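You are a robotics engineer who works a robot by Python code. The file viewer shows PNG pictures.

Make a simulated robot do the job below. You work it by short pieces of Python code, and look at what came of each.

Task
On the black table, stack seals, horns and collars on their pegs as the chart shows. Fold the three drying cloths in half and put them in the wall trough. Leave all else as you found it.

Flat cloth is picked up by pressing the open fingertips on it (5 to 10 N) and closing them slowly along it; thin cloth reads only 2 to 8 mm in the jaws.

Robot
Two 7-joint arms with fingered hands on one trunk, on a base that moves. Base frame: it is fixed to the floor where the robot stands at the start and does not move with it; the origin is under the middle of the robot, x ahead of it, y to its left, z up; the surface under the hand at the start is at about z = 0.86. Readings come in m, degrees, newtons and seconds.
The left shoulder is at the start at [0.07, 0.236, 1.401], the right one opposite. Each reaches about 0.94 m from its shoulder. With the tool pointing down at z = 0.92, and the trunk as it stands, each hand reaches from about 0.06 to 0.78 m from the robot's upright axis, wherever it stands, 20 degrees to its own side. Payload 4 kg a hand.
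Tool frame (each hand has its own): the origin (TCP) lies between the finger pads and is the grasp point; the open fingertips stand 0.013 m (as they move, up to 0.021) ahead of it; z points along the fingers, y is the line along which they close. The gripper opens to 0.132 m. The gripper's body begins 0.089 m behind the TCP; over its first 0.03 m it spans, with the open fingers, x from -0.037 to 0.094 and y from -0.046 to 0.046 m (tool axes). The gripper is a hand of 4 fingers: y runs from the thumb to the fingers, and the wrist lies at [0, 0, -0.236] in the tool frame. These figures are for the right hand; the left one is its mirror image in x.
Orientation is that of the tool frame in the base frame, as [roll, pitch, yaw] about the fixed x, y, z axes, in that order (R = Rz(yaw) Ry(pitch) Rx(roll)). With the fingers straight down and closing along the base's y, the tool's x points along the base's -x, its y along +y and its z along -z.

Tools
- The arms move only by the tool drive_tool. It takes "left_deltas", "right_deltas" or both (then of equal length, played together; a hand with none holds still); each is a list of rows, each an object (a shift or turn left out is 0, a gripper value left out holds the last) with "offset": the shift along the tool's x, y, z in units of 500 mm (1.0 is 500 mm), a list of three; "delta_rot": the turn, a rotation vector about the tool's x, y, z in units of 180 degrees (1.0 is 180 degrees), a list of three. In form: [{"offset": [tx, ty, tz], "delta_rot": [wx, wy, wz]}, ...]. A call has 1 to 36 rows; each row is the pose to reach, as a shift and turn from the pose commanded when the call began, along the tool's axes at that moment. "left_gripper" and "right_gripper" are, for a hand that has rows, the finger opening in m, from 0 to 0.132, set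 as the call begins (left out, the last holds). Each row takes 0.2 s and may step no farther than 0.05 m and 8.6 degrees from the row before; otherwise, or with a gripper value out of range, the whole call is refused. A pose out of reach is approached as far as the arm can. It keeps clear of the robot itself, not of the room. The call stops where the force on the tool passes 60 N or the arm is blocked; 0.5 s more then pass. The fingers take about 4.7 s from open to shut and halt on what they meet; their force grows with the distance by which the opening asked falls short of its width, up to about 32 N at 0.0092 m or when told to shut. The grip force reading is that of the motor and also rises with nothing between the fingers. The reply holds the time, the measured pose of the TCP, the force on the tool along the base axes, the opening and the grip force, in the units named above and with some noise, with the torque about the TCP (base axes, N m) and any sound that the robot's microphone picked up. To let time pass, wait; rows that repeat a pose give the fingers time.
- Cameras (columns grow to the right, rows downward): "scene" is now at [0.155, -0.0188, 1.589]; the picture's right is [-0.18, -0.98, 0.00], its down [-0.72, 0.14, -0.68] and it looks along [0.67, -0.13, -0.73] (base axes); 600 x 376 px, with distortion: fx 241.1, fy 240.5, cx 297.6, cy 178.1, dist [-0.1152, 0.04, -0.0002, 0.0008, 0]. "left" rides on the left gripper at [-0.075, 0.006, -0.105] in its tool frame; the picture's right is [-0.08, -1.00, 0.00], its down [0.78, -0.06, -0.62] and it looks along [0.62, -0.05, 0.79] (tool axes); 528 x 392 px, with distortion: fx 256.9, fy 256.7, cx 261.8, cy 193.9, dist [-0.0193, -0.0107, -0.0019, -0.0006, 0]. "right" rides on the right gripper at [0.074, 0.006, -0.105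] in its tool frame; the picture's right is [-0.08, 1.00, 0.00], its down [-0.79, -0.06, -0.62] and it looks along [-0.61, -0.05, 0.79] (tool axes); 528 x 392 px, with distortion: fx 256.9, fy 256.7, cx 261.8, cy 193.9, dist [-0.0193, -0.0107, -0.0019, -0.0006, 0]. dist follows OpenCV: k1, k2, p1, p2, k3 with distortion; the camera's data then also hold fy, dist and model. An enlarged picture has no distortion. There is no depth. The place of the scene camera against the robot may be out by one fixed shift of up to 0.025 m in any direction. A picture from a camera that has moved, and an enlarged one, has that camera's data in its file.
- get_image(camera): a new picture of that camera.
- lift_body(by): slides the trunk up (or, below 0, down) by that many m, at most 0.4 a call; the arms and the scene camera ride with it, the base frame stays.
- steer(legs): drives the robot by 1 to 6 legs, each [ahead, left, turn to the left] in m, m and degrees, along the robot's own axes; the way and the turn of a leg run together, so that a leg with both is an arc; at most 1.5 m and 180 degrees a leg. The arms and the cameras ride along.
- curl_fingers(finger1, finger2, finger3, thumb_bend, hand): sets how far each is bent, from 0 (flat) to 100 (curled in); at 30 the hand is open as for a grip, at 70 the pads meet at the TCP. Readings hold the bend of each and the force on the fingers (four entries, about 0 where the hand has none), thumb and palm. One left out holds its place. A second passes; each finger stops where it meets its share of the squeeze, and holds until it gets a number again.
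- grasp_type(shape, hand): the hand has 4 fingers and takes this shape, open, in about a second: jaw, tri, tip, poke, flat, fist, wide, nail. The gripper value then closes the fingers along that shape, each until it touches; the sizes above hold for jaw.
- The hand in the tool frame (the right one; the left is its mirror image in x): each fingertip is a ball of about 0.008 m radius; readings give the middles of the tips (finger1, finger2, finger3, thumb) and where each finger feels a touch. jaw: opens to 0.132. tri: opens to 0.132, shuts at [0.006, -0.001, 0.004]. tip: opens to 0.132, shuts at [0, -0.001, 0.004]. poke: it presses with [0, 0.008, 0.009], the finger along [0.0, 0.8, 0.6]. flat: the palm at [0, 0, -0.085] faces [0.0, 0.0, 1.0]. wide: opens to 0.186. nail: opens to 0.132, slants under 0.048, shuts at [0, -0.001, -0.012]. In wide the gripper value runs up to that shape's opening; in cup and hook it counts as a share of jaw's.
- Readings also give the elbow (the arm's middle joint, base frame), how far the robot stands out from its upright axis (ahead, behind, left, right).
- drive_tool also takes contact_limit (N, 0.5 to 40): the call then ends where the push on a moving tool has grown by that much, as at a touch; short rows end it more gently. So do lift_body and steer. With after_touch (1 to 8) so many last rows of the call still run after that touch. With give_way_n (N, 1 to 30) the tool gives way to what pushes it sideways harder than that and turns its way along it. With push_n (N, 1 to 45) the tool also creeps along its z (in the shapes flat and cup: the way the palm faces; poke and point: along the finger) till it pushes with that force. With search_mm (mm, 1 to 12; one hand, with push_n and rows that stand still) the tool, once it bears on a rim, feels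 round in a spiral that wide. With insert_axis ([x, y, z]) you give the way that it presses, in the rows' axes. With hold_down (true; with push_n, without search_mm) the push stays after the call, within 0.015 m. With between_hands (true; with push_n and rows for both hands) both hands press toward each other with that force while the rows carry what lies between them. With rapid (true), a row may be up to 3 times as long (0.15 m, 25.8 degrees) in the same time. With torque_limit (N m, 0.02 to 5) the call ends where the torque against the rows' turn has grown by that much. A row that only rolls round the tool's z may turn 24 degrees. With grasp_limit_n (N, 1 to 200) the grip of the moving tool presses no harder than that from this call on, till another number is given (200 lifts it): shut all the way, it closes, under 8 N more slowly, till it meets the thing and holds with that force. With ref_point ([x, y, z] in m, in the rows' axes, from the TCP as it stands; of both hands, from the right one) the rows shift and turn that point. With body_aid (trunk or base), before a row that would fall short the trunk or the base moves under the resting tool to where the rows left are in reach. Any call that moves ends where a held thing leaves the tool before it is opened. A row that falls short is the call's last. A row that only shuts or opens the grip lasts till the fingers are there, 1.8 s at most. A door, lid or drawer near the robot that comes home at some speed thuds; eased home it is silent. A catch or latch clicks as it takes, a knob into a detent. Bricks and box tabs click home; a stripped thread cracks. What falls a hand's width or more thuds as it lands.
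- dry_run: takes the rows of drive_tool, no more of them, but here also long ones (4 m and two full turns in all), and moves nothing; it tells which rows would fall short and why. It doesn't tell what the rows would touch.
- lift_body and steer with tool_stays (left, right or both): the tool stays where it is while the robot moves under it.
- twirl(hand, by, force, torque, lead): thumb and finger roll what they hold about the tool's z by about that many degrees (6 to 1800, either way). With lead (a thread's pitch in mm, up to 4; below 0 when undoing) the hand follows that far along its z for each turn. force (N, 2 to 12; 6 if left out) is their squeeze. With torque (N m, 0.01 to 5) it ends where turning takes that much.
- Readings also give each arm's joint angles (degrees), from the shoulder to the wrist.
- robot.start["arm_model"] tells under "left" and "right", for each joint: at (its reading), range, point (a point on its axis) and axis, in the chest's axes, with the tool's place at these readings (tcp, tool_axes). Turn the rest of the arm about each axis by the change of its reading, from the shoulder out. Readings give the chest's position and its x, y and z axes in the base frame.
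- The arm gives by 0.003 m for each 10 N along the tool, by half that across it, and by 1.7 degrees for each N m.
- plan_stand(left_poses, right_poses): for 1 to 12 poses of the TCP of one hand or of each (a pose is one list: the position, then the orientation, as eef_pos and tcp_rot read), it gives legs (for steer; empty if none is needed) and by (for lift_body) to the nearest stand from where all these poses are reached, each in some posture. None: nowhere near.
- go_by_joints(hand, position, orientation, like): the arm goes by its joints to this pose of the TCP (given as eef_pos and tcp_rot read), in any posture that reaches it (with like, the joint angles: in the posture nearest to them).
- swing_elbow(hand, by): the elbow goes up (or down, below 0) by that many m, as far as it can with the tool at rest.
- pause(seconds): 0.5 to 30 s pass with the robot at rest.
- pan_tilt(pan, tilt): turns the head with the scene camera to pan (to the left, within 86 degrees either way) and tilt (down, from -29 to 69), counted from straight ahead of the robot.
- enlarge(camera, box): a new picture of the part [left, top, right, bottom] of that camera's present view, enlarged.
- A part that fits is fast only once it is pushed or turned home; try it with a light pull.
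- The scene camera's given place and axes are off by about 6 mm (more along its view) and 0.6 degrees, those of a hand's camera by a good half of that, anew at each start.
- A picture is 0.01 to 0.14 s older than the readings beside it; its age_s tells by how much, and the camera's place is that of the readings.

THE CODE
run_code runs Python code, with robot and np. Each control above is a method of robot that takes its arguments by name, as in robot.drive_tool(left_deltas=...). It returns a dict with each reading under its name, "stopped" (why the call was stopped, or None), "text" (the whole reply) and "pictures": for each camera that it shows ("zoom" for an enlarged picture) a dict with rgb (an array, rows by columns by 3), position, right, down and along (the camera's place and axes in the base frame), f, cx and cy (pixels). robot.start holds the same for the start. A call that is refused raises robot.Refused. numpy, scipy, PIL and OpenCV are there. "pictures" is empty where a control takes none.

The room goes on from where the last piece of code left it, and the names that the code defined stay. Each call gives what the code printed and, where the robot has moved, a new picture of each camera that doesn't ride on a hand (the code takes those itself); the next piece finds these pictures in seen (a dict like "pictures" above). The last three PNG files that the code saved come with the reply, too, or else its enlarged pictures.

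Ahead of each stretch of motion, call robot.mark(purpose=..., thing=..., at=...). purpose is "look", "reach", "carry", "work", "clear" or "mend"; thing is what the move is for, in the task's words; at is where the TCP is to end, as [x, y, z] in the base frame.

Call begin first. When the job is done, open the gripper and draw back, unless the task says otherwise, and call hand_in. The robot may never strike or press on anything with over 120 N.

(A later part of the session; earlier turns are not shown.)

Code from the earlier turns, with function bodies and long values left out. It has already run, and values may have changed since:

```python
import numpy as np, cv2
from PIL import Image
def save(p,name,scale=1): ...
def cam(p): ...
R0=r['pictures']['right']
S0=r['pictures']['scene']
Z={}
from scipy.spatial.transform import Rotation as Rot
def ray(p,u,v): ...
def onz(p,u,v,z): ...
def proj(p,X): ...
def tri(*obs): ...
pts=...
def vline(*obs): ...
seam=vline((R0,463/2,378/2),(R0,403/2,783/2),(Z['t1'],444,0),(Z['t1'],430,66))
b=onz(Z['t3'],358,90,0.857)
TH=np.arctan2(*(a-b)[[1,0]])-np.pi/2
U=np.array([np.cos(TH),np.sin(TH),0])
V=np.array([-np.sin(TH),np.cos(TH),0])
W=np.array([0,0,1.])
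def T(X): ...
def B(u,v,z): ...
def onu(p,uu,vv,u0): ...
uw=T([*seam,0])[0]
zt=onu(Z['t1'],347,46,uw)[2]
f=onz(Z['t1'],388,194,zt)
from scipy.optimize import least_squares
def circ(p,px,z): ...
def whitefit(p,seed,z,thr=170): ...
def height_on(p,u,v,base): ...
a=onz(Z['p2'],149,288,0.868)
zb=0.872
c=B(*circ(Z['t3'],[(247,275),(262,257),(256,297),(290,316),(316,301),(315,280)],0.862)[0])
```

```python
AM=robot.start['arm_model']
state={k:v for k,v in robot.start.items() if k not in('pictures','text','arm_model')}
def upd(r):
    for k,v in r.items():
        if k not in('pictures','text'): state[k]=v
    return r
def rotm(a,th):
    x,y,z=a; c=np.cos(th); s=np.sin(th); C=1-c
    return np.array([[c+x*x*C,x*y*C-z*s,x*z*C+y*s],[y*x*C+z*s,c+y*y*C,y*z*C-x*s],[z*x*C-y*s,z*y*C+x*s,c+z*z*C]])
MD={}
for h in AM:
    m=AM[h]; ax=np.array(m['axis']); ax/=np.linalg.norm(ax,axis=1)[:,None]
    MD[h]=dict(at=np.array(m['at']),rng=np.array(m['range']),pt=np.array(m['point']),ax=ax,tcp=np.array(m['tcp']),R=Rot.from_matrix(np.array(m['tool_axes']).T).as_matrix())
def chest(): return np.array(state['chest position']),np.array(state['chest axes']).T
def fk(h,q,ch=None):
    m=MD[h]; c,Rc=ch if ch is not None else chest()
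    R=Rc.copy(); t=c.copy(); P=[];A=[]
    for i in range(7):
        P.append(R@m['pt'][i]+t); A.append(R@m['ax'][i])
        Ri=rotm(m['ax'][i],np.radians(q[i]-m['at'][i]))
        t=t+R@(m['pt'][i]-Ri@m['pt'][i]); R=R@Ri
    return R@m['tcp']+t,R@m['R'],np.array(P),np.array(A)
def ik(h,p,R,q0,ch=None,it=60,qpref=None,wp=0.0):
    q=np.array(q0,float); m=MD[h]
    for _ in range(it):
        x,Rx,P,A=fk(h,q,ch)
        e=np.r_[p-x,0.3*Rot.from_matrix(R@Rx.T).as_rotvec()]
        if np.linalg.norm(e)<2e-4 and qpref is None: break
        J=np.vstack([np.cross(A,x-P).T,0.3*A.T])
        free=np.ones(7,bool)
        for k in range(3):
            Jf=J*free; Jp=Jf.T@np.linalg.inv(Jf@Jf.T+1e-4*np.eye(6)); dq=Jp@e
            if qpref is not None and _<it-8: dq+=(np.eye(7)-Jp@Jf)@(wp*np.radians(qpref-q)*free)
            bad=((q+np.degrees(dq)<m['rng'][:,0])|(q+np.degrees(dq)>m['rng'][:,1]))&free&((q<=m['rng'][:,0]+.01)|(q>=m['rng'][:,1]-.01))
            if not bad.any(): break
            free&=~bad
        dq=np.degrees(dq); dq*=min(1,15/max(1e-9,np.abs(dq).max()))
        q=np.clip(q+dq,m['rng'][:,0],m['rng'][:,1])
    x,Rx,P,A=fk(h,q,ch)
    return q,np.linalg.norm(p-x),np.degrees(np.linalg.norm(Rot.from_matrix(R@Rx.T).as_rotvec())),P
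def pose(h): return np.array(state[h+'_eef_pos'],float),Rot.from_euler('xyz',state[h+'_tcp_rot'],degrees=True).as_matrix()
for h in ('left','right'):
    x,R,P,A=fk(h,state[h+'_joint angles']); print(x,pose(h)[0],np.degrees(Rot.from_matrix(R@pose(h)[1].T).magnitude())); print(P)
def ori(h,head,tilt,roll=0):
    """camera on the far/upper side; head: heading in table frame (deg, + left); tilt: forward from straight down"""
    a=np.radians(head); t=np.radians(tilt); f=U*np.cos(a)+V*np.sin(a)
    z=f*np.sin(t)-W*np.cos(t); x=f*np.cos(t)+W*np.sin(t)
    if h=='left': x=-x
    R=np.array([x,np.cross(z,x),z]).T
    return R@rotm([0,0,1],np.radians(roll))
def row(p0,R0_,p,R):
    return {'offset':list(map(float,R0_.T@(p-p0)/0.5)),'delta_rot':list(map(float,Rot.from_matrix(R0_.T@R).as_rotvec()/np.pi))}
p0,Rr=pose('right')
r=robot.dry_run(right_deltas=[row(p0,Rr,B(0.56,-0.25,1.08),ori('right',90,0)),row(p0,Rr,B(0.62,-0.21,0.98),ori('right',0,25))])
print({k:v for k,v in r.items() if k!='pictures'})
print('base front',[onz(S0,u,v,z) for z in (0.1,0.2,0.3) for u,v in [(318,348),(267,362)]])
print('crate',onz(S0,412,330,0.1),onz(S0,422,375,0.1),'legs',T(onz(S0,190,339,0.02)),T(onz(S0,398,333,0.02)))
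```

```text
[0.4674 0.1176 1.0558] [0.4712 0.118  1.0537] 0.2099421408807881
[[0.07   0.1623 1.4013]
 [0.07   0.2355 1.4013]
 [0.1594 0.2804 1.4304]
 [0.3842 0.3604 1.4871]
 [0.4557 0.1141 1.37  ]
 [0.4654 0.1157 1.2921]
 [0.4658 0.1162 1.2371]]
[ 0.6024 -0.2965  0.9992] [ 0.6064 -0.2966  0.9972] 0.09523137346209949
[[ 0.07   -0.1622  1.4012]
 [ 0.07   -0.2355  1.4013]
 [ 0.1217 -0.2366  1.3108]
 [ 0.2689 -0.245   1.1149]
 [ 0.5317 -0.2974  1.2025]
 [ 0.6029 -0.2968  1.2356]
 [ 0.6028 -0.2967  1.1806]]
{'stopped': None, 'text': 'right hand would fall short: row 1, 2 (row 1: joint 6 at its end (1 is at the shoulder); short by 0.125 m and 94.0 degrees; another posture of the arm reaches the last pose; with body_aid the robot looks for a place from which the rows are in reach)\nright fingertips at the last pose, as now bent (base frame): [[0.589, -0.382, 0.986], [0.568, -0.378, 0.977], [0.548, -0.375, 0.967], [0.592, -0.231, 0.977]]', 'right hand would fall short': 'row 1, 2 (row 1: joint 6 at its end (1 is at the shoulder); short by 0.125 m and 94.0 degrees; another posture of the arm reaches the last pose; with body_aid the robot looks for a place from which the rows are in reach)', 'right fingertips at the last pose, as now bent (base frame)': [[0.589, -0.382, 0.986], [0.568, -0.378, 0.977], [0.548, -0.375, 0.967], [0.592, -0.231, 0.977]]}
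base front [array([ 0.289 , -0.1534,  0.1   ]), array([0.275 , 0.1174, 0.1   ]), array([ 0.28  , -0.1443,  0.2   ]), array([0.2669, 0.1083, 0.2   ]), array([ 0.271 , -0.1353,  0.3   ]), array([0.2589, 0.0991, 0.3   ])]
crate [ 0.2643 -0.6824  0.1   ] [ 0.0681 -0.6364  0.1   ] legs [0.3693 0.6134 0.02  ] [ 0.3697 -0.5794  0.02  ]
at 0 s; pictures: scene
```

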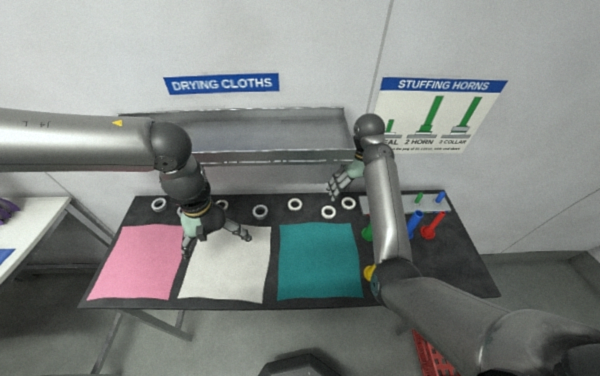

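```python
ZT=0.860
OBS={'trough':('box',np.array([0.595,-0.16,1.15]),np.array([0.82,0.56,1.225])),
     'wall':('box',np.array([0.785,-2,0]),np.array([1.2,2,3])),
     'table':('box',np.array([0.33,-0.62,0.83]),np.array([0.75,0.65,ZT])),
     'hG':('cyl',0.560,-0.255,0.86,0.982,0.016),'hY':('cyl',0.425,-0.23,0.86,0.982,0.016),
     'hB':('cyl',0.552,-0.40,0.86,0.982,0.018),'hR':('cyl',0.556,-0.468,0.86,0.982,0.016),
     'pR':('cyl',0.677,-0.298,0.86,0.93,0.006),'pY':('cyl',0.677,-0.384,0.86,0.93,0.008),
     'pG':('cyl',0.677,-0.468,0.86,0.93,0.009),'pB':('cyl',0.677,-0.553,0.86,0.93,0.012)}
TM=np.array([U,V,W])
def sdist(X,o):
    X=X@TM.T
    if o[0]=='box':
        d=np.maximum(o[1]-X,X-o[2]); return np.linalg.norm(np.maximum(d,0),axis=1)+np.minimum(d.max(1),0)
    d=np.stack([np.hypot(X[:,0]-o[1],X[:,1]-o[2])-o[5],np.maximum(o[3]-X[:,2],X[:,2]-o[4])],1)
    return np.linalg.norm(np.maximum(d,0),axis=1)+np.minimum(d.max(1),0)
def seg(a,b,r,n): a=np.array(a,float);b=np.array(b,float); return [np.r_[a+(b-a)*t,r] for t in np.linspace(0,1,n)]
def handsph(h,shape='tip',w=0.066):
    S={}
    S['body']=[np.array([x,y,z,0.016]) for x in(-0.024,0,0.024) for y in(-0.03,0,0.03) for z in(-0.102,-0.122)]+seg([0,0,-0.14],[0,0,-0.2],0.038,4)
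    S['cam']=[np.array([x,y,z,0.012]) for x in(0.05,0.066,0.082) for y in(-0.002,0.014) for z in(-0.102,-0.118)]
    y=w/2+0.008
    def fing(x,y,zt=0.012): 
        s=np.sign(y); mid=[x,s*(0.5*abs(y)+0.03),-0.04]
        return seg([x,y,zt],mid,0.009,5)+seg(mid,[x,s*0.03,-0.09],0.011,4)
    S['pinch']=fing(0,y)+fing(0,-y)
    if shape=='tip': S['spare']=fing(0.023,0.103,-0.013)+fing(-0.023,0.103,-0.013)
    elif shape=='tri': S['pinch']+=fing(0.023,y); S['spare']=fing(-0.023,0.103,-0.013)
    else: S['pinch']+=fing(0.023,y)+fing(-0.023,y)
    S={k:np.array(v) for k,v in S.items()}
    if h=='left':
        for v in S.values(): v[:,0]*=-1
    return S
def clear(h,p,R,P=None,shape='tip',w=0.066,skip=(),n=3):
    S={k:np.c_[v[:,:3]@R.T+p,v[:,3]] for k,v in handsph(h,shape,w).items()}
    S['wrist']=np.array([np.r_[p-0.236*R[:,2],0.042]])
    if P is not None:
        S['fore']=np.array(seg(P[5],P[4],0.042,3)+seg(P[4],P[3],0.045,10)); S['upper']=np.array(seg(P[3],P[1],0.058,10))
    out=[]
    for k,v in S.items():
        for nm,o in OBS.items():
            if nm in skip or (k,nm) in skip: continue
            out.append((round(float((sdist(v[:,:3],o)-v[:,3]).min()),3),k,nm))
    return sorted(out)[:n]
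def family(h,p,R,ch=None,N=40,seed=0):
    rng=np.random.default_rng(seed); m=MD[h]; sols=[]
    for i in range(N):
        q,e,a,P=ik(h,p,R,rng.uniform(m['rng'][:,0]*0.8,m['rng'][:,1]*0.8),ch)
        if e<1e-3 and a<0.3: sols.append((q,P))
    return sorted(sols,key=lambda s:s[1][3][2])
def gp(c,R,d=0.012): return c-R[:,2]*d
for nm,c,hd,tl in [('s1',B(0.691,-0.207,0.868),0,28),('s3',B(0.692,-0.003,0.868),15,28),('pR',B(0.677,-0.298,0.882),30,28),('pB',B(0.677,-0.553,0.882),0,28)]:
    R=ori('right',hd,tl); p=gp(c,R); print(nm)
    for q,P in family('right',p,R,N=24)[::2]: print(np.round(q),T(P[3]),clear('right',p,R,P,skip=[('pinch','table'),('spare','table')],n=4))
```

```text
s1
[ 14.  -2.   8.  85.  10. -69.  80.] [ 0.2157 -0.1994  1.0708] [(-0.003, 'spare', 'pR'), (0.018, 'body', 'hG'), (0.025, 'pinch', 'pR'), (0.038, 'spare', 'hG')]
[ 14.  15.  -2.  84. -25. -67. 127.] [ 0.2297 -0.2891  1.0821] [(-0.003, 'spare', 'pR'), (0.018, 'body', 'hG'), (0.025, 'pinch', 'pR'), (0.038, 'spare', 'hG')]
[ 27. -23.  33.  81.  43. -57.  23.] [ 0.2581 -0.0786  1.1217] [(-0.003, 'spare', 'pR'), (0.018, 'body', 'hG'), (0.025, 'fore', 'trough'), (0.025, 'pinch', 'pR')]
[ 26.  34. -30.  81. -45. -54. 171.] [ 0.2854 -0.3791  1.1468] [(-0.003, 'spare', 'pR'), (0.018, 'body', 'hG'), (0.025, 'pinch', 'pR'), (0.038, 'spare', 'hG')]
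[  37.   42.  -50.   81.  -46.  -45. -172.] [ 0.3183 -0.4051  1.1939] [(-0.003, 'spare', 'pR'), (0.018, 'body', 'hG'), (0.025, 'pinch', 'pR'), (0.038, 'spare', 'hG')]
[  68.   45. -101.   82.  -38.  -30. -144.] [ 0.3833 -0.4061  1.2972] [(-0.003, 'spare', 'pR'), (0.018, 'body', 'hG'), (0.025, 'pinch', 'pR'), (0.031, 'fore', 'trough')]
[ 90. -19. 142.  84.  23. -18. -56.] [ 0.4215 -0.0741  1.3792] [(-0.003, 'spare', 'pR'), (0.005, 'fore', 'trough'), (0.018, 'body', 'hG'), (0.025, 'pinch', 'pR')]
[ 92. -17. 147.  84.  20. -17. -60.] [ 0.4277 -0.0869  1.389 ] [(-0.003, 'spare', 'pR'), (0.007, 'fore', 'trough'), (0.018, 'body', 'hG'), (0.025, 'pinch', 'pR')]
s3
[ 21.  -1. -17.  75.  -0. -68. 101.] [ 0.253  -0.1854  1.0869] [(0.023, 'fore', 'trough'), (0.023, 'wrist', 'trough'), (0.049, 'spare', 'wall'), (0.057, 'body', 'trough')]
[ 20. -11.  -8.  74.  22. -65.  71.] [ 0.237  -0.1288  1.0915] [(0.023, 'fore', 'trough'), (0.023, 'wrist', 'trough'), (0.049, 'spare', 'wall'), (0.057, 'body', 'trough')]
[ 22. -22.   5.  72.  37. -59.  45.] [ 0.2352 -0.072   1.1138] [(0.023, 'fore', 'trough'), (0.023, 'wrist', 'trough'), (0.049, 'spare', 'wall'), (0.057, 'body', 'trough')]
[ 23. -23.   6.  71.  38. -58.  42.] [ 0.2356 -0.0667  1.1168] [(0.023, 'fore', 'trough'), (0.023, 'wrist', 'trough'), (0.049, 'spare', 'wall'), (0.057, 'body', 'trough')]
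[ 34.  17. -40.  72. -38. -58. 159.] [ 0.3274 -0.267   1.1355] [(0.009, 'fore', 'trough'), (0.023, 'wrist', 'trough'), (0.049, 'spare', 'wall'), (0.057, 'body', 'trough')]
[  50.   23.  -68.   70.  -45.  -44. -172.] [ 0.3828 -0.2889  1.1997] [(-0.022, 'fore', 'trough'), (0.023, 'wrist', 'trough'), (0.049, 'spare', 'wall'), (0.057, 'body', 'trough')]
[  69.   23. -101.   71.  -42.  -29. -147.] [ 0.4277 -0.2765  1.2778] [(-0.024, 'fore', 'trough'), (0.023, 'wrist', 'trough'), (0.049, 'spare', 'wall'), (0.057, 'body', 'trough')]
pR
[ 23.   2.  44.  76. -52. -77.  78.] [ 0.2662 -0.2278  1.0914] [(-0.012, 'spare', 'pY'), (0.011, 'pinch', 'pY'), (0.026, 'pinch', 'pR'), (0.034, 'body', 'hG')]
[ 21.  11.  33.  73. -65. -67. 100.] [ 0.2618 -0.2824  1.0951] [(-0.012, 'spare', 'pY'), (0.011, 'pinch', 'pY'), (0.026, 'pinch', 'pR'), (0.034, 'body', 'hG')]
[ 18.  29.   9.  73. -66. -46. 124.] [ 0.2559 -0.3718  1.1243] [(-0.012, 'spare', 'pY'), (0.011, 'pinch', 'pY'), (0.026, 'pinch', 'pR'), (0.034, 'body', 'hG')]
[ 45. -13.  60.  74.  62. -71. -45.] [ 0.3499 -0.1319  1.1684] [(-0.012, 'spare', 'pY'), (0.011, 'pinch', 'pY'), (0.026, 'pinch', 'pR'), (0.034, 'body', 'hG')]
[ 58.  61. -86.  80. -35.  -7. 170.] [ 0.317  -0.4801  1.2994] [(-0.012, 'spare', 'pY'), (0.011, 'pinch', 'pY'), (0.026, 'pinch', 'pR'), (0.034, 'body', 'hG')]
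[  86.   56. -132.   82.  -17.    0. -172.] [ 0.3593 -0.4589  1.3663] [(-0.012, 'spare', 'pY'), (0.011, 'pinch', 'pY'), (0.026, 'pinch', 'pR'), (0.034, 'body', 'hG')]
[  94.    8.  147.   78.   44.  -12. -112.] [ 0.4548 -0.2312  1.3963] [(-0.012, 'spare', 'pY'), (0.011, 'pinch', 'pY'), (0.026, 'pinch', 'pR'), (0.034, 'body', 'hG')]
pB
[ 25.  21.  51.  58. -33. -67.  78.] [ 0.2805 -0.3445  1.1253] [(0.02, 'pinch', 'pB'), (0.022, 'pinch', 'pG'), (0.035, 'body', 'hR'), (0.044, 'spare', 'pB')]
[ 38.  11.  63.  61.  20. -70.  15.] [ 0.3382 -0.2781  1.1471] [(0.02, 'pinch', 'pB'), (0.022, 'pinch', 'pG'), (0.035, 'body', 'hR'), (0.044, 'spare', 'pB')]
[ 42.  11.  66.  59.  30. -68.   3.] [ 0.354  -0.2747  1.1616] [(0.02, 'pinch', 'pB'), (0.022, 'pinch', 'pG'), (0.035, 'body', 'hR'), (0.044, 'spare', 'pB')]
[ 54.  12.  81.  54.  48. -56. -27.] [ 0.3927 -0.2795  1.211 ] [(0.02, 'pinch', 'pB'), (0.022, 'pinch', 'pG'), (0.035, 'body', 'hR'), (0.044, 'spare', 'pB')]
[ 26.  60. -27.  54. -47. -13. 155.] [ 0.258  -0.4937  1.2445] [(0.02, 'pinch', 'pB'), (0.022, 'pinch', 'pG'), (0.035, 'body', 'hR'), (0.044, 'spare', 'pB')]
[ 79.  24. 128.  53.  49. -16. -75.] [ 0.4262 -0.3367  1.324 ] [(0.02, 'pinch', 'pB'), (0.022, 'pinch', 'pG'), (0.035, 'body', 'hR'), (0.044, 'spare', 'pB')]
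[  66.   68. -105.   60.  -25.    6. -171.] [ 0.2941 -0.5068  1.3305] [(0.02, 'pinch', 'pB'), (0.022, 'pinch', 'pG'), (0.035, 'body', 'hR'), (0.044, 'spare', 'pB')]
[  67.   68. -107.   60.  -24.    6. -170.] [ 0.2951 -0.5065  1.3319] [(0.02, 'pinch', 'pB'), (0.022, 'pinch', 'pG'), (0.035, 'body', 'hR'), (0.044, 'spare', 'pB')]
[ 87.  32. 147.  57.  40.  -4. -93.] [ 0.4177 -0.3727  1.3593] [(0.02, 'pinch', 'pB'), (0.022, 'pinch', 'pG'), (0.035, 'body', 'hR'), (0.044, 'spare', 'pB')]
at 0 s; pictures: none, as the robot has not moved
```

```python
robot.mark(purpose='reach',thing='seal',at=list(map(float,B(0.691,-0.207,0.88))))
r=upd(robot.grasp_type(shape='tip',hand='right')); print(r['text'])
R1=robot.get_image(camera='right')['pictures']['right']; save(R1,'a.png',1.5)
z=robot.enlarge(camera='scene', box=[300,140,400,215])['pictures']['zoom']; save(z,'b.png')
```

```text
clock: 0.9
left_eef_pos: [0.4715, 0.1181, 1.054]
left_tcp_rot: [179.5, 0.2, 180.0]
left_force: [0.0, 0.0, -0.1]
left_moment: [0.0, 0.0, 0.0]
left_gripper_width: 0.1318
left_finger_force: 0.1
left_shape: jaw
left_bend: [30.0, 30.0, 30.0, 30.0]
left_finger forces: [0.0, 0.0, 0.1, 0.0, 0.1, 0.0]
left_fingertips: [[-0.023, 0.074, 0.0051], [0.0003, 0.0741, 0.0055], [0.0233, 0.0741, 0.0046], [0.0, -0.0752, 0.0039]]
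left_joint angles: [108.0, 25.5, -119.5, 112.2, -64.7, 6.7, -95.9]
left_elbow: [0.3841, 0.361, 1.4869]
right_eef_pos: [0.6066, -0.2965, 0.9972]
right_tcp_rot: [179.9, -0.3, -179.8]
right_force: [0.0, 0.0, 0.1]
right_moment: [0.0, 0.01, 0.0]
right_gripper_width: 0.132
right_finger_force: 0.0
right_shape: tip
right_bend: [3.0, 30.0, 3.0, 25.0]
right_finger forces: [0.0, 0.0, 0.0, 0.1, 0.1, 0.0]
right_fingertips: [[0.0227, 0.1011, -0.01], [-0.0001, 0.0743, 0.0047], [-0.0225, 0.1007, -0.0105], [0.0003, -0.0759, 0.0044]]
right_joint angles: [29.8, 0.6, 10.8, 85.1, -11.3, -115.1, -89.6]
right_elbow: [0.269, -0.245, 1.115]
trunk travel left (down, up): [-0.881, 0.059]
robot x, y, heading: [0.0006, 0.0022, -0.2]
stands out: [0.65, 0.29, 0.44, 0.38]
chest position: [0.0054, -0.0002, 1.401]
chest axes: [[1.0, 0.0, -0.0038], [0.0, 1.0, 0.0001], [0.0038, -0.0001, 1.0]]
head pan, tilt: [-10.6, 47.1]
at 1 s; pictures: scene, a.png, b.png
```

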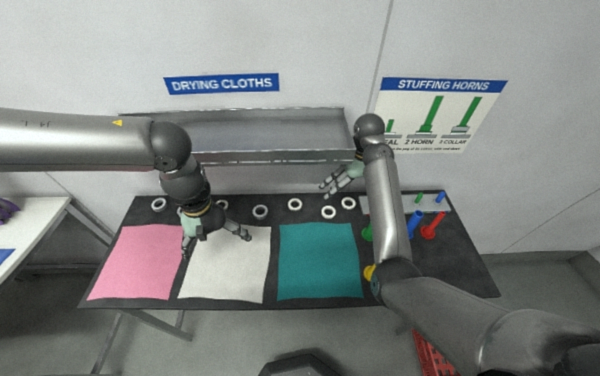

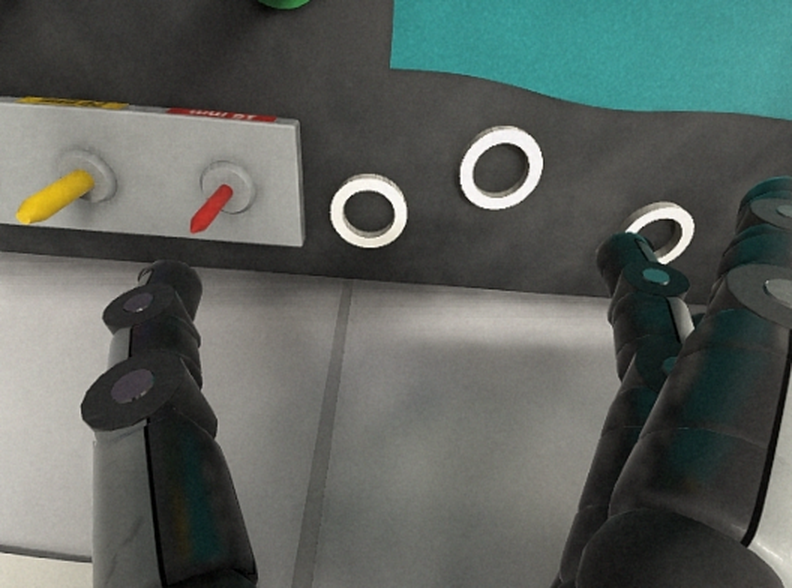

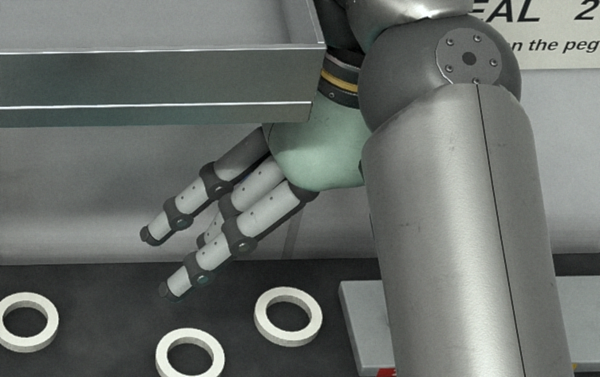

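```python
from scipy.spatial.transform import Slerp
def handsph(h,shape='tip',w=0.066):
    S={}
    S['body']=[np.array([x,y,z,0.016]) for x in(-0.024,0,0.024) for y in(-0.03,0,0.03) for z in(-0.102,-0.122)]+seg([0,0,-0.14],[0,0,-0.2],0.038,4)
    S['cam']=[np.array([x,y,z,0.012]) for x in(0.05,0.066,0.082) for y in(-0.002,0.014) for z in(-0.102,-0.118)]
    y=w/2+0.008
    def fing(x,y,zt=0.012,bow=0.012): 
        s=np.sign(y); mid=[x,s*(0.5*abs(y)+0.011+bow),(zt-0.088)/2]
        return seg([x,y,zt],mid,0.009,5)+seg(mid,[x,s*0.022,-0.088],0.011,4)
    S['pinch']=fing(0,y)+fing(0,-y)
    if shape=='tip': S['spare']=fing(0.023,0.101,-0.010,0.002)+fing(-0.023,0.101,-0.010,0.002)
    elif shape=='tri': S['pinch']+=fing(0.023,y); S['spare']=fing(-0.023,0.101,-0.010,0.002)
    else: S['pinch']+=fing(0.023,y)+fing(-0.023,y)
    S={k:np.array(v) for k,v in S.items()}
    if h=='left':
        for v in S.values(): v[:,0]*=-1
    return S
CMD={h:pose(h) for h in('left','right')}
def lerp(a,b,t):
    return a[0]+(b[0]-a[0])*t, a[1]@Rot.from_rotvec(Rot.from_matrix(a[1].T@b[1]).as_rotvec()*t).as_matrix()
def dense(W_,rad=0.03):
    out=[W_[0]]; cur=W_[0]
    for i in range(1,len(W_)):
        if i<len(W_)-1:
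            la=np.linalg.norm(W_[i][0]-W_[i-1][0])+1e-9; lb=np.linalg.norm(W_[i+1][0]-W_[i][0])+1e-9
            a=lerp(W_[i],W_[i-1],min(0.5,rad/la)); b=lerp(W_[i],W_[i+1],min(0.5,rad/lb))
            out+=[lerp(cur,a,t) for t in np.linspace(0,1,25)[1:]]
            out+=[lerp(lerp(a,W_[i],t),lerp(W_[i],b,t),t) for t in np.linspace(0,1,15)[1:]]; cur=b
        else: out+=[lerp(cur,W_[i],t) for t in np.linspace(0,1,25)[1:]]
    return out
def plen(D,step,astep):
    d=[max(np.linalg.norm(b[0]-a[0])/step,np.degrees(Rot.from_matrix(a[1].T@b[1]).magnitude())/astep)+1e-9 for a,b in zip(D[:-1],D[1:])]
    return np.r_[0,np.cumsum(d)]
def sample(D,s,n):
    wt=np.ones(n)
    if n>=4: wt[0]=0.55; wt[-1]=0.4; wt[-2]=0.8
    ss=np.cumsum(wt)/wt.sum()*s[-1]; out=[]
    for x in ss:
        i=min(len(s)-2,max(0,np.searchsorted(s,x)-1)); out.append(lerp(D[i],D[i+1],min(1,(x-s[i])/(s[i+1]-s[i]))))
    return out
def plan(left=None,right=None,step=0.04,astep=7.5,rad=0.03,n=None,nmin=1):
    Ds={h:dense([CMD[h]]+[(np.array(p,float),R) for p,R in w],rad) for h,w in(('left',left),('right',right)) if w}
    Ss={h:plen(D,step,astep) for h,D in Ds.items()}
    L=max(s[-1] for s in Ss.values())
    if n is None:
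        n=int(np.ceil(L-1e-6)); n=n if n<4 else int(np.ceil(L+1.25)); n=max(n,nmin,1)
    return {h:sample(Ds[h],Ss[h],n) for h in Ds}
def check(pl,shape=None,w=0.066,skip=(('pinch','table'),('spare','table')),dry=True):
    for h,ps in pl.items():
        q=np.array(state[h+'_joint angles']); worst={}; bad=0
        for i,(p,R) in enumerate(ps):
            q,e,a,P=ik(h,p,R,q); bad=max(bad,e+np.radians(a)*0.3)
            for d,k,nm in clear(h,p,R,P,shape or state[h+'_shape'],w,skip,6):
                if d<worst.get((k,nm),(9,))[0]: worst[(k,nm)]=(d,i)
        print(h,len(ps),'rows; ikerr %.3f'%bad,'q',np.round(q),'elbow',T(P[3]),sorted([(v,k) for k,v in worst.items()])[:5])
    if dry:
        for k in range(0,len(ps),36):
            if k: break
            r=robot.dry_run(**{h+'_deltas':[row(*CMD[h],p,R) for p,R in v[:36]] for h,v in pl.items()})
            print([l for l in r['text'].split('\n') if 'fingertips' not in l])
def show(r,hs):
    for h in hs:
        p,R=pose(h)
        print(h,'T',T(p),'err',T(p-CMD[h][0]),'ang %.1f'%np.degrees(Rot.from_matrix(R.T@CMD[h][1]).magnitude()),'F',state[h+'_force'],'w',state[h+'_gripper_width'],'ff',state[h+'_finger_force'],state[h+'_finger forces'],'q',state[h+'_joint angles'],'elb',T(state[h+'_elbow']))
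    ex={k:v for k,v in r.items() if k not in robot.start and k!='pictures'}
    print('t',r['clock'],'stopped',r['stopped'],ex,'chest',state['chest position'])
def run(pl,hold=0,quiet=False,**kw):
    hs=list(pl); pl={h:v+[v[-1]]*hold for h,v in pl.items()}; n=len(pl[hs[0]])
    for k in range(0,n,36):
        r=upd(robot.drive_tool(**{h+'_deltas':[row(*CMD[h],p,R) for p,R in pl[h][k:k+36]] for h in hs},**kw))
        for h in hs:
            p,R=pose(h); c=pl[h][k:k+36][-1]
            if r['stopped'] or 'push_n' in kw or 'give_way_n' in kw or np.linalg.norm(p-c[0])>0.006 or np.degrees(Rot.from_matrix(R.T@c[1]).magnitude())>2: CMD[h]=(p,R)
            else: CMD[h]=c
        if r['stopped']: break
    if not quiet: show(r,hs)
    return r
def mark(purpose,thing,at): robot.mark(purpose=purpose,thing=thing,at=[round(float(x),4) for x in at])
def pic(c): return robot.get_image(camera=c)['pictures'][c]
print(T(tri((Z['t1'],437,125),(Z['t1'],437,125.01))[0]) if 0 else '', proj(Z['t1'],fk('right',state['right_joint angles'])[2][5]))
Rs1=ori('right',212,0)
pl=plan(right=[(B(0.66,-0.218,0.975),ori('right',197,0)),(B(0.691,-0.209,0.925),Rs1)],left=[(np.array([0.36,0.42,1.06]),CMD['left'][1])],step=0.03)
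check(pl,w=0.10)
```

```text
[[452.4808 125.8041]]
left 12 rows; ikerr 0.000 q [ 128.   83. -136.  126.  -81.   -2. -139.] elbow [0.0398 0.5917 1.4213] [((0.063, 0), ('cam', 'trough')), ((0.112, 0), ('body', 'trough')), ((0.126, 0), ('pinch', 'trough')), ((0.128, 0), ('fore', 'trough')), ((0.128, 0), ('wrist', 'trough'))]
right 12 rows; ikerr 0.000 q [  36.    4.   11.   63.  -20.  -99. -105.] elbow [ 0.3354 -0.2181  1.1384] [((-0.001, 0), ('fore', 'trough')), ((-0.001, 0), ('wrist', 'trough')), ((0.002, 0), ('body', 'trough')), ((0.023, 5), ('pinch', 'pR')), ((0.04, 0), ('cam', 'trough'))]
['every row is in reach']
at 1 s; pictures: scene
```

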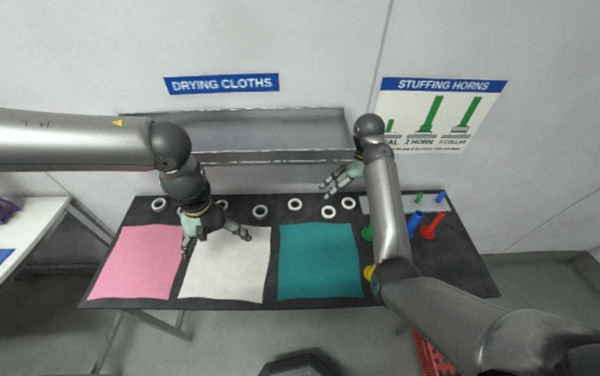

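```python
Rs1=ori('right',212,-4)
pl=plan(right=[(B(0.655,-0.216,0.978),ori('right',196,-1)),(B(0.689,-0.209,0.922),Rs1)],left=[(np.array([0.41,0.40,1.05]),ori('left',9,8))],step=0.03)
check(pl,w=0.10)
mark('reach','seal',B(0.689,-0.209,0.922))
r=run(pl,right_gripper=0.064,hold=1)
print(state['right_fingertips'])
R2=pic('right'); save(R2,'a.png',2)
S1=pic('scene'); save(S1,'b.png',2)
```

```text
left 11 rows; ikerr 0.000 q [ 124.   79. -136.  125.  -70.   -8. -138.] elbow [0.0631 0.5897 1.431 ] [((0.062, 0), ('cam', 'trough')), ((0.11, 0), ('body', 'trough')), ((0.125, 0), ('pinch', 'trough')), ((0.127, 0), ('fore', 'trough')), ((0.127, 0), ('wrist', 'trough'))]
right 11 rows; ikerr 0.000 q [  33.    3.   14.   67.  -21.  -97. -106.] elbow [ 0.3203 -0.2149  1.126 ] [((-0.001, 0), ('fore', 'trough')), ((-0.001, 0), ('wrist', 'trough')), ((0.003, 0), ('body', 'trough')), ((0.022, 5), ('pinch', 'pR')), ((0.036, 10), ('cam', 'hG'))]
['every row is in reach']
left T [0.3405 0.4591 1.0504] err [-0.0014 -0.0004  0.0004] ang 0.2 F [0.0, -0.1, 0.2] w 0.1318 ff 0.1 [0.0, 0.0, 0.1, 0.0, 0.0, 0.0] q [116.9, 80.8, -127.6, 125.8, -72.8, -8.5, -137.4] elb [0.0578 0.5904 1.4209]
right T [ 0.6877 -0.2091  0.9232] err [-0.0013 -0.0001  0.0012] ang 0.2 F [0.3, -0.4, -0.3] w 0.0646 ff 0.1 [0.0, 0.0, 0.0, 0.0, 0.0, 0.0] q [31.8, 2.9, 14.5, 69.1, -21.4, -97.8, -106.0] elb [ 0.3167 -0.214   1.124 ]
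t 4.5 stopped None {"left joints allow a turn about the tool's z of": [30.0, -310.0], "right joints allow a turn about the tool's z of": [360.0, -130.0]} chest [0.0042, 0.0013, 1.4016]
[[0.0233, 0.1026, -0.0128], [0.0004, 0.0398, 0.0049], [-0.0224, 0.103, -0.0132], [0.0001, -0.0428, 0.0044]]
at 5 s; pictures: scene, a.png, b.png
```

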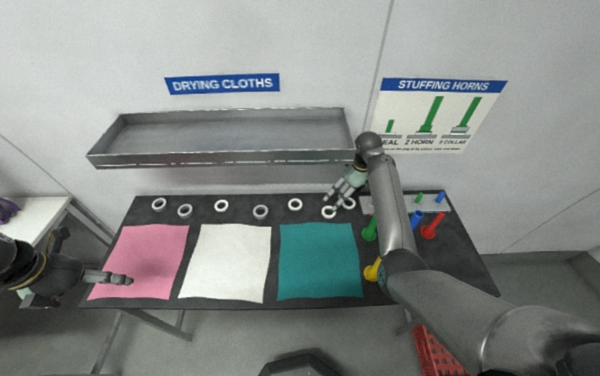

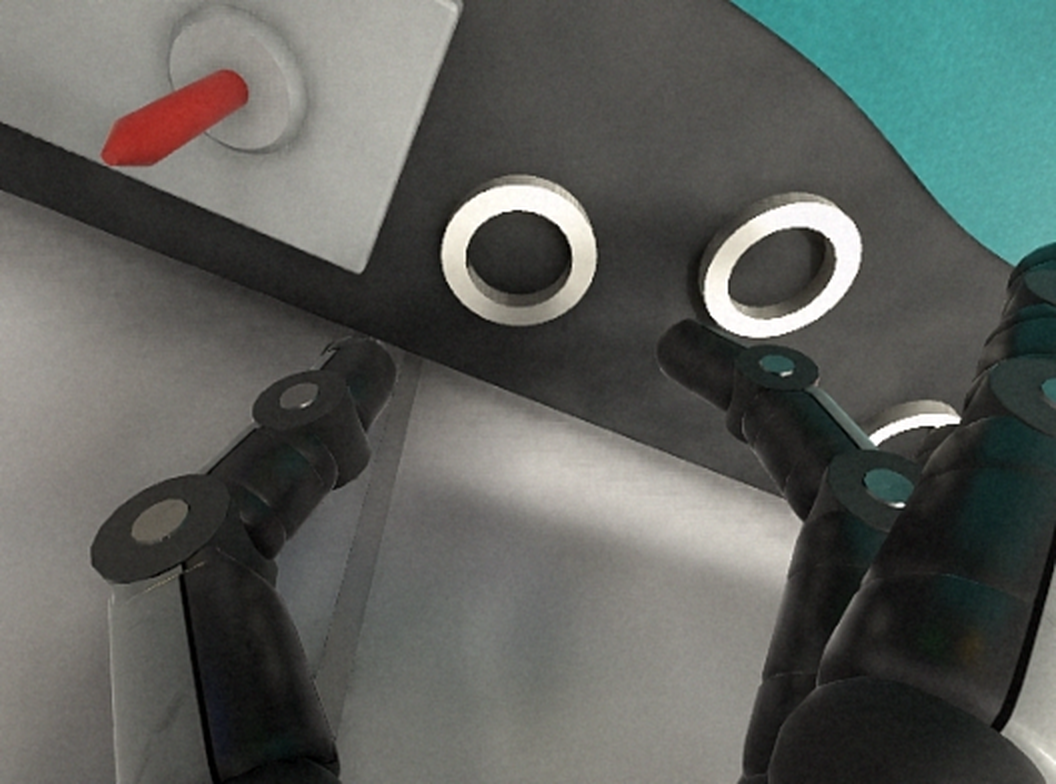

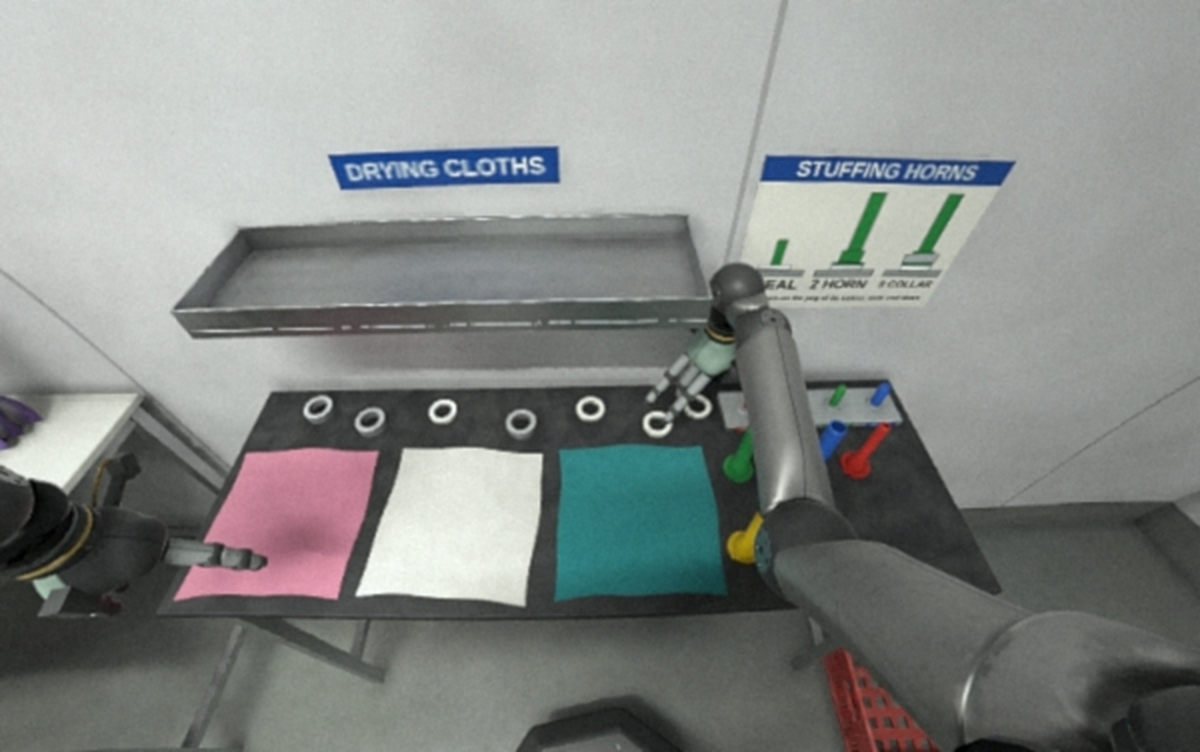

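```python
def zoom(c,box): return robot.enlarge(camera=c,box=[int(b) for b in box])['pictures']['zoom']
def hole(p,seed,thr=None):
    """inner contour of the bright top face of a seal"""
    g=cv2.GaussianBlur(p['rgb'].astype(np.float32).mean(2),(0,0),1.0)
    if thr is None: thr=0.72*np.percentile(g,99)
    m=(g>thr).astype(np.uint8)
    cs,h=cv2.findContours(m,cv2.RETR_CCOMP,cv2.CHAIN_APPROX_NONE)
    cs=[c[:,0,:] for c in cs if len(c)>40 and cv2.pointPolygonTest(c,(float(seed[0]),float(seed[1])),False)>0]
    return sorted(cs,key=len)
Z['s1']=zoom('right',[150,70,370,210])
Z['pr']=zoom('right',[35,0,175,100])
im=Z['s1']['rgb'].copy()
p,R=pose('right')
for t in state['right_fingertips']:
    c=proj(Z['s1'],p+R@np.array(t))[0]; d=(p+R@np.array(t)-Z['s1']['position'])@Z['s1']['along']
    cv2.circle(im,tuple(int(round(x)) for x in c),int(0.008/d*Z['s1']['f']),(255,0,0),1)
cs=hole(Z['s1'],proj(Z['s1'],B(0.691,-0.209,0.868))[0])
for c in cs: im[c[:,1],c[:,0]]=(0,255,0)
Image.fromarray(im).resize((1056,786),Image.LANCZOS).save('a.png'); save(Z['pr'],'b.png',2)
c0=hole(Z['p2'],(149,240))
for z in(0.862,0.865,0.868,0.871):
    print(z,[circ(Z['s1'],c[::3],z) for c in cs],'|',[circ(Z['p2'],c[::3],z) for c in c0])
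```

```text
0.862 [] | [(array([ 0.6936, -0.2093,  0.862 ]), np.float64(0.0368), 0.0003), (array([ 0.6932, -0.2093,  0.862 ]), np.float64(0.0516), 0.0005)]
0.865 [] | [(array([ 0.6921, -0.2092,  0.865 ]), np.float64(0.0364), 0.0003), (array([ 0.6917, -0.2092,  0.865 ]), np.float64(0.0509), 0.0005)]
0.868 [] | [(array([ 0.6906, -0.2091,  0.868 ]), np.float64(0.0359), 0.0003), (array([ 0.6901, -0.2092,  0.868 ]), np.float64(0.0503), 0.0005)]
0.871 [] | [(array([ 0.689 , -0.2091,  0.871 ]), np.float64(0.0354), 0.0003), (array([ 0.6886, -0.2091,  0.871 ]), np.float64(0.0496), 0.0005)]
at 5 s; pictures: a.png, b.png
```

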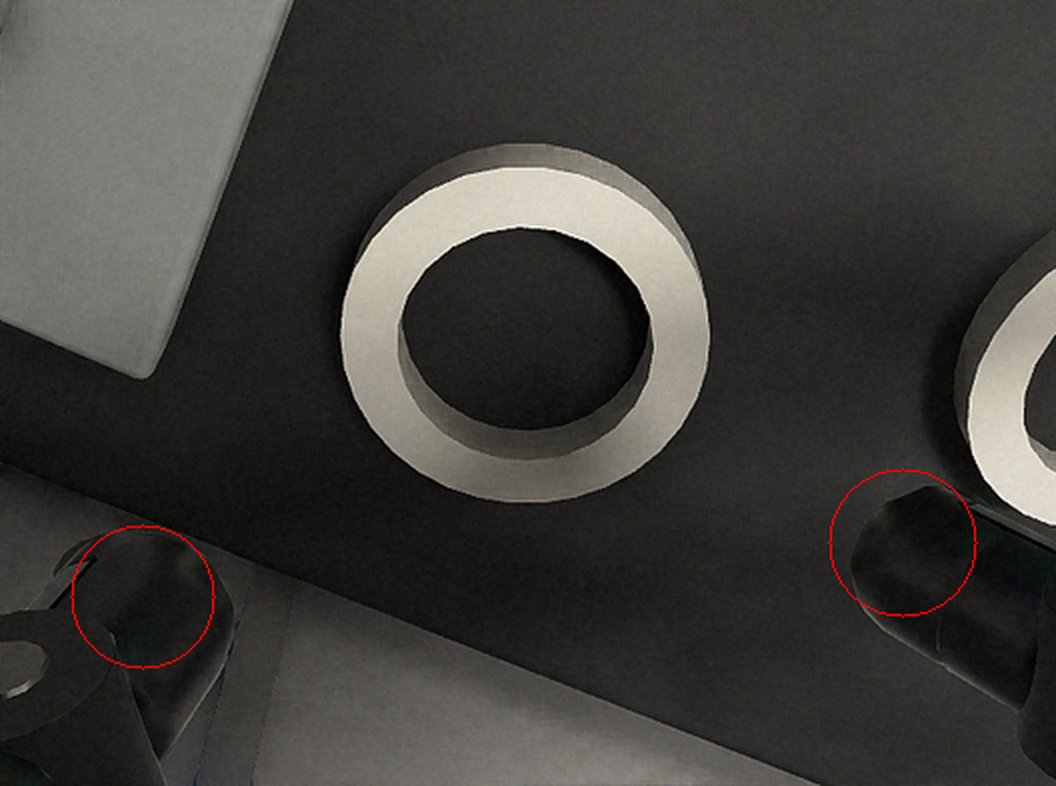

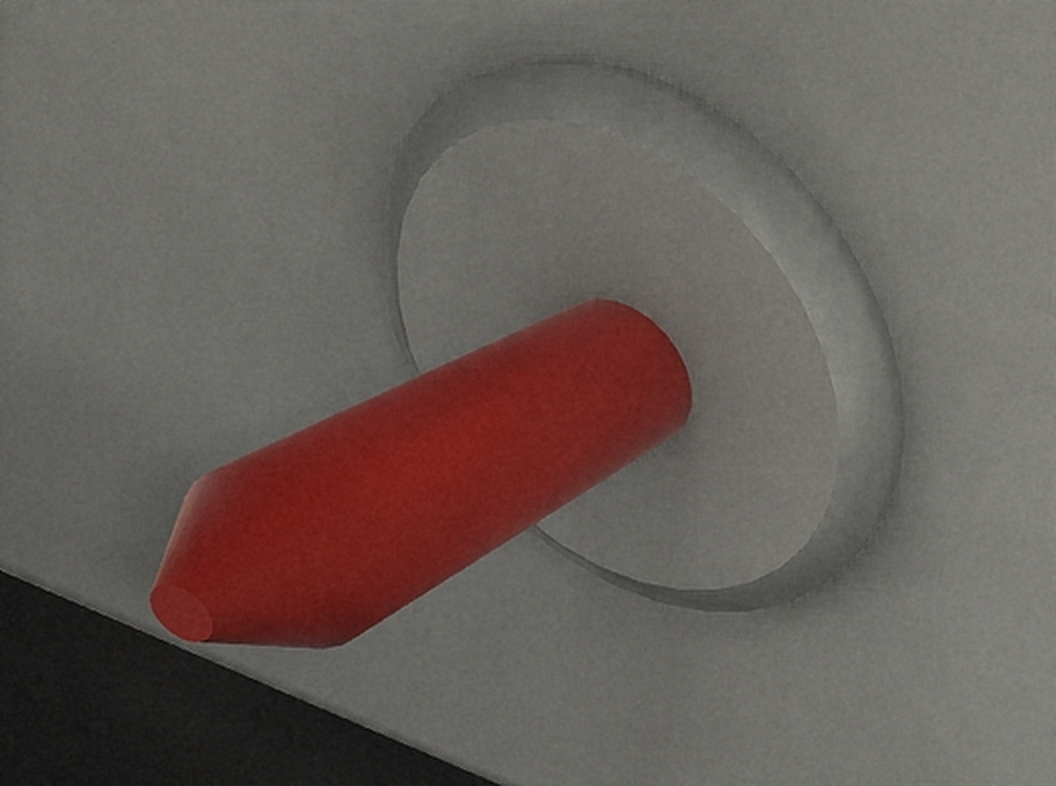

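```python
CAMOFF={'right':np.array([-0.0022,-0.0011,0.0]),'left':np.zeros(3)}
def cc(p,h='right'):
    q=dict(p); o=CAMOFF[h]; q['position']=np.array(p['position'])+o[0]*np.array(p['right'])+o[1]*np.array(p['down'])+o[2]*np.array(p['along']); return q
outer=np.array([(525,167),(341,335),(709,335),(525,502),(393,220),(660,222),(392,452),(658,452)])/2
inner=np.array([(525,227),(398,343),(654,343),(525,460)])/2
for z in(0.862,0.865,0.868,0.871):
    print(z,circ(cc(Z['s1']),outer,z),circ(cc(Z['s1']),inner,z),'|',circ(cc(Z['p2']),c0[1][::3],z))
X,e=tri((cc(Z['pr']),182/2,613/2),(cc(Z['p3']),136,318)); print('peg tip',T(X),e)
bt=np.array([(560,119),(398,255),(700,178),(837,420),(700,590),(610,569),(450,146),(800,555)])/2
for z in(0.872,0.875,0.878): print(circ(cc(Z['pr']),bt,z),circ(cc(Z['p3']),[(225,112),(168,155),(280,128),(324,200),(300,247),(260,256),(185,213)],z))
a=onz(cc(Z['s1']),525/2,167/2,0.868); print('thick',height_on(cc(Z['s1']),525/2,143/2,a))
print('seam',T([*vline((cc(R2),411/2,360/2),(cc(R2),345/2,650/2),(cc(R0),463/2,378/2),(cc(R0),403/2,783/2)),0]))
print('table back',T(onz(cc(R2),0,190/2,0.86)),T(onz(cc(R2),770/2,492/2,0.86)),T(onz(cc(R0),0,337/2,0.86)),T(onz(cc(R0),780/2,393/2,0.86)))
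print('board corner',T(onz(cc(Z['s1']),148/2,378/2,0.872)))
```

```text
0.862 (array([ 0.6923, -0.2102,  0.862 ]), np.float64(0.0529), 0.0002) (array([ 0.6921, -0.2101,  0.862 ]), np.float64(0.0369), 0.0) | (array([ 0.6922, -0.2116,  0.862 ]), np.float64(0.0514), 0.0005)
0.865 (array([ 0.6908, -0.2109,  0.865 ]), np.float64(0.0519), 0.0002) (array([ 0.6907, -0.2108,  0.865 ]), np.float64(0.0362), 0.0) | (array([ 0.6906, -0.2115,  0.865 ]), np.float64(0.0508), 0.0005)
0.868 (array([ 0.6894, -0.2116,  0.868 ]), np.float64(0.0509), 0.0002) (array([ 0.6892, -0.2116,  0.868 ]), np.float64(0.0355), 0.0) | (array([ 0.6891, -0.2114,  0.868 ]), np.float64(0.0501), 0.0005)
0.871 (array([ 0.6879, -0.2124,  0.871 ]), np.float64(0.0499), 0.0002) (array([ 0.6878, -0.2123,  0.871 ]), np.float64(0.0348), 0.0) | (array([ 0.6876, -0.2113,  0.871 ]), np.float64(0.0495), 0.0005)
peg tip [ 0.6808 -0.3045  0.9199] [0.0004636402904290098, 0.00046364029042873697]
(array([ 0.6775, -0.3021,  0.872 ]), np.float64(0.0302), 0.0002) (array([ 0.6784, -0.3016,  0.872 ]), np.float64(0.0296), 0.0002)
(array([ 0.6763, -0.3011,  0.875 ]), np.float64(0.0296), 0.0002) (array([ 0.677 , -0.3004,  0.875 ]), np.float64(0.0292), 0.0002)
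(array([ 0.675, -0.3  ,  0.878]), np.float64(0.029), 0.0002) (array([ 0.6756, -0.2991,  0.878 ]), np.float64(0.0288), 0.0001)
thick (np.float64(0.8597493665629625), np.float64(4.3633927446045324e-05))
seam [ 0.7606 -0.2263  0.    ]
table back [ 0.7471 -0.3715  0.86  ] [ 0.7504 -0.0314  0.86  ] [ 0.7471 -0.491   0.86  ] [ 0.7497 -0.0343  0.86  ]
board corner [ 0.7149 -0.2567  0.872 ]
at 5 s; pictures: none, as the robot has not moved
```

```python
OBS['wall']=('box',np.array([0.768,-2,0]),np.array([1.2,2,3]))
OBS['trough']=('box',np.array([0.583,-0.162,1.152]),np.array([0.82,0.55,1.23]))
for k,v in zip(['pR','pY','pG','pB'],[-0.301,-0.387,-0.472,-0.557]): o=list(OBS[k]); o[2]=v; OBS[k]=tuple(o)
PIN=np.array([0,-0.0013,0.005])
def tcp_for(c,R,off=PIN): return np.array(c)-R@off
Rs1=ori('right',227,-4)
c=B(0.6893,-0.2116,0.868)
mark('reach','seal',tcp_for(c,Rs1))
pl=plan(right=[(tcp_for(c+W*0.025,Rs1),Rs1),(tcp_for(c+W*0.009,Rs1),Rs1)],step=0.02,rad=0.01); check(pl,dry=False)
r=run(pl)
r=run(plan(right=[(tcp_for(c-W*0.007,Rs1),Rs1)],step=0.003),contact_limit=2.5)
print(state['right_fingertips'])
z=zoom('right',[150,100,370,260]); save(z,'a.png',2)
```

```text
right 3 rows; ikerr 0.000 q [  33.    5.   14.   59.  -27.  -90. -115.] elbow [ 0.3238 -0.2258  1.1308] [((0.016, 0), ('fore', 'trough')), ((0.016, 0), ('wrist', 'trough')), ((0.03, 1), ('cam', 'hG')), ((0.03, 2), ('body', 'wall')), ((0.032, 0), ('body', 'trough'))]
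right T [ 0.6874 -0.2114  0.8829] err [-0.0007 -0.0005  0.0009] ang 0.3 F [0.4, -0.4, 0.0] w 0.0646 ff 0.0 [0.1, 0.1, 0.1, 0.1, 0.0, 0.0] q [32.5, 4.8, 15.0, 61.2, -28.1, -91.4, -114.9] elb [ 0.3203 -0.2252  1.1271]
t 5.5 stopped None {"right joints allow a turn about the tool's z of": [360.0, -130.0]} chest [0.0046, 0.001, 1.4016]
right T [ 0.6873 -0.2111  0.872 ] err [0. 0. 0.] ang 0.0 F [0.2, -0.2, 0.4] w 0.065 ff 0.0 [0.0, 0.2, 0.0, 0.0, 0.0, 0.1] q [32.4, 5.3, 14.2, 59.3, -27.8, -89.4, -114.6] elb [ 0.3208 -0.2275  1.1272]
t 7.2 stopped stopped in row 6 (right hand): the force on the tool changed by as much as was asked; the commanded pose now lies on the row's line, as far along as the tool got {"right joints allow a turn about the tool's z of": [360.0, -180.0], 'stopped in row 6 (right hand)': "the force on the tool changed by as much as was asked; the commanded pose now lies on the row's line, as far along as the tool got"} chest [0.0045, 0.0013, 1.4016]
[[0.0233, 0.1026, -0.0128], [0.0004, 0.0398, 0.0049], [-0.0224, 0.103, -0.0132], [0.0001, -0.0428, 0.0044]]
at 7 s; pictures: scene, a.png
```

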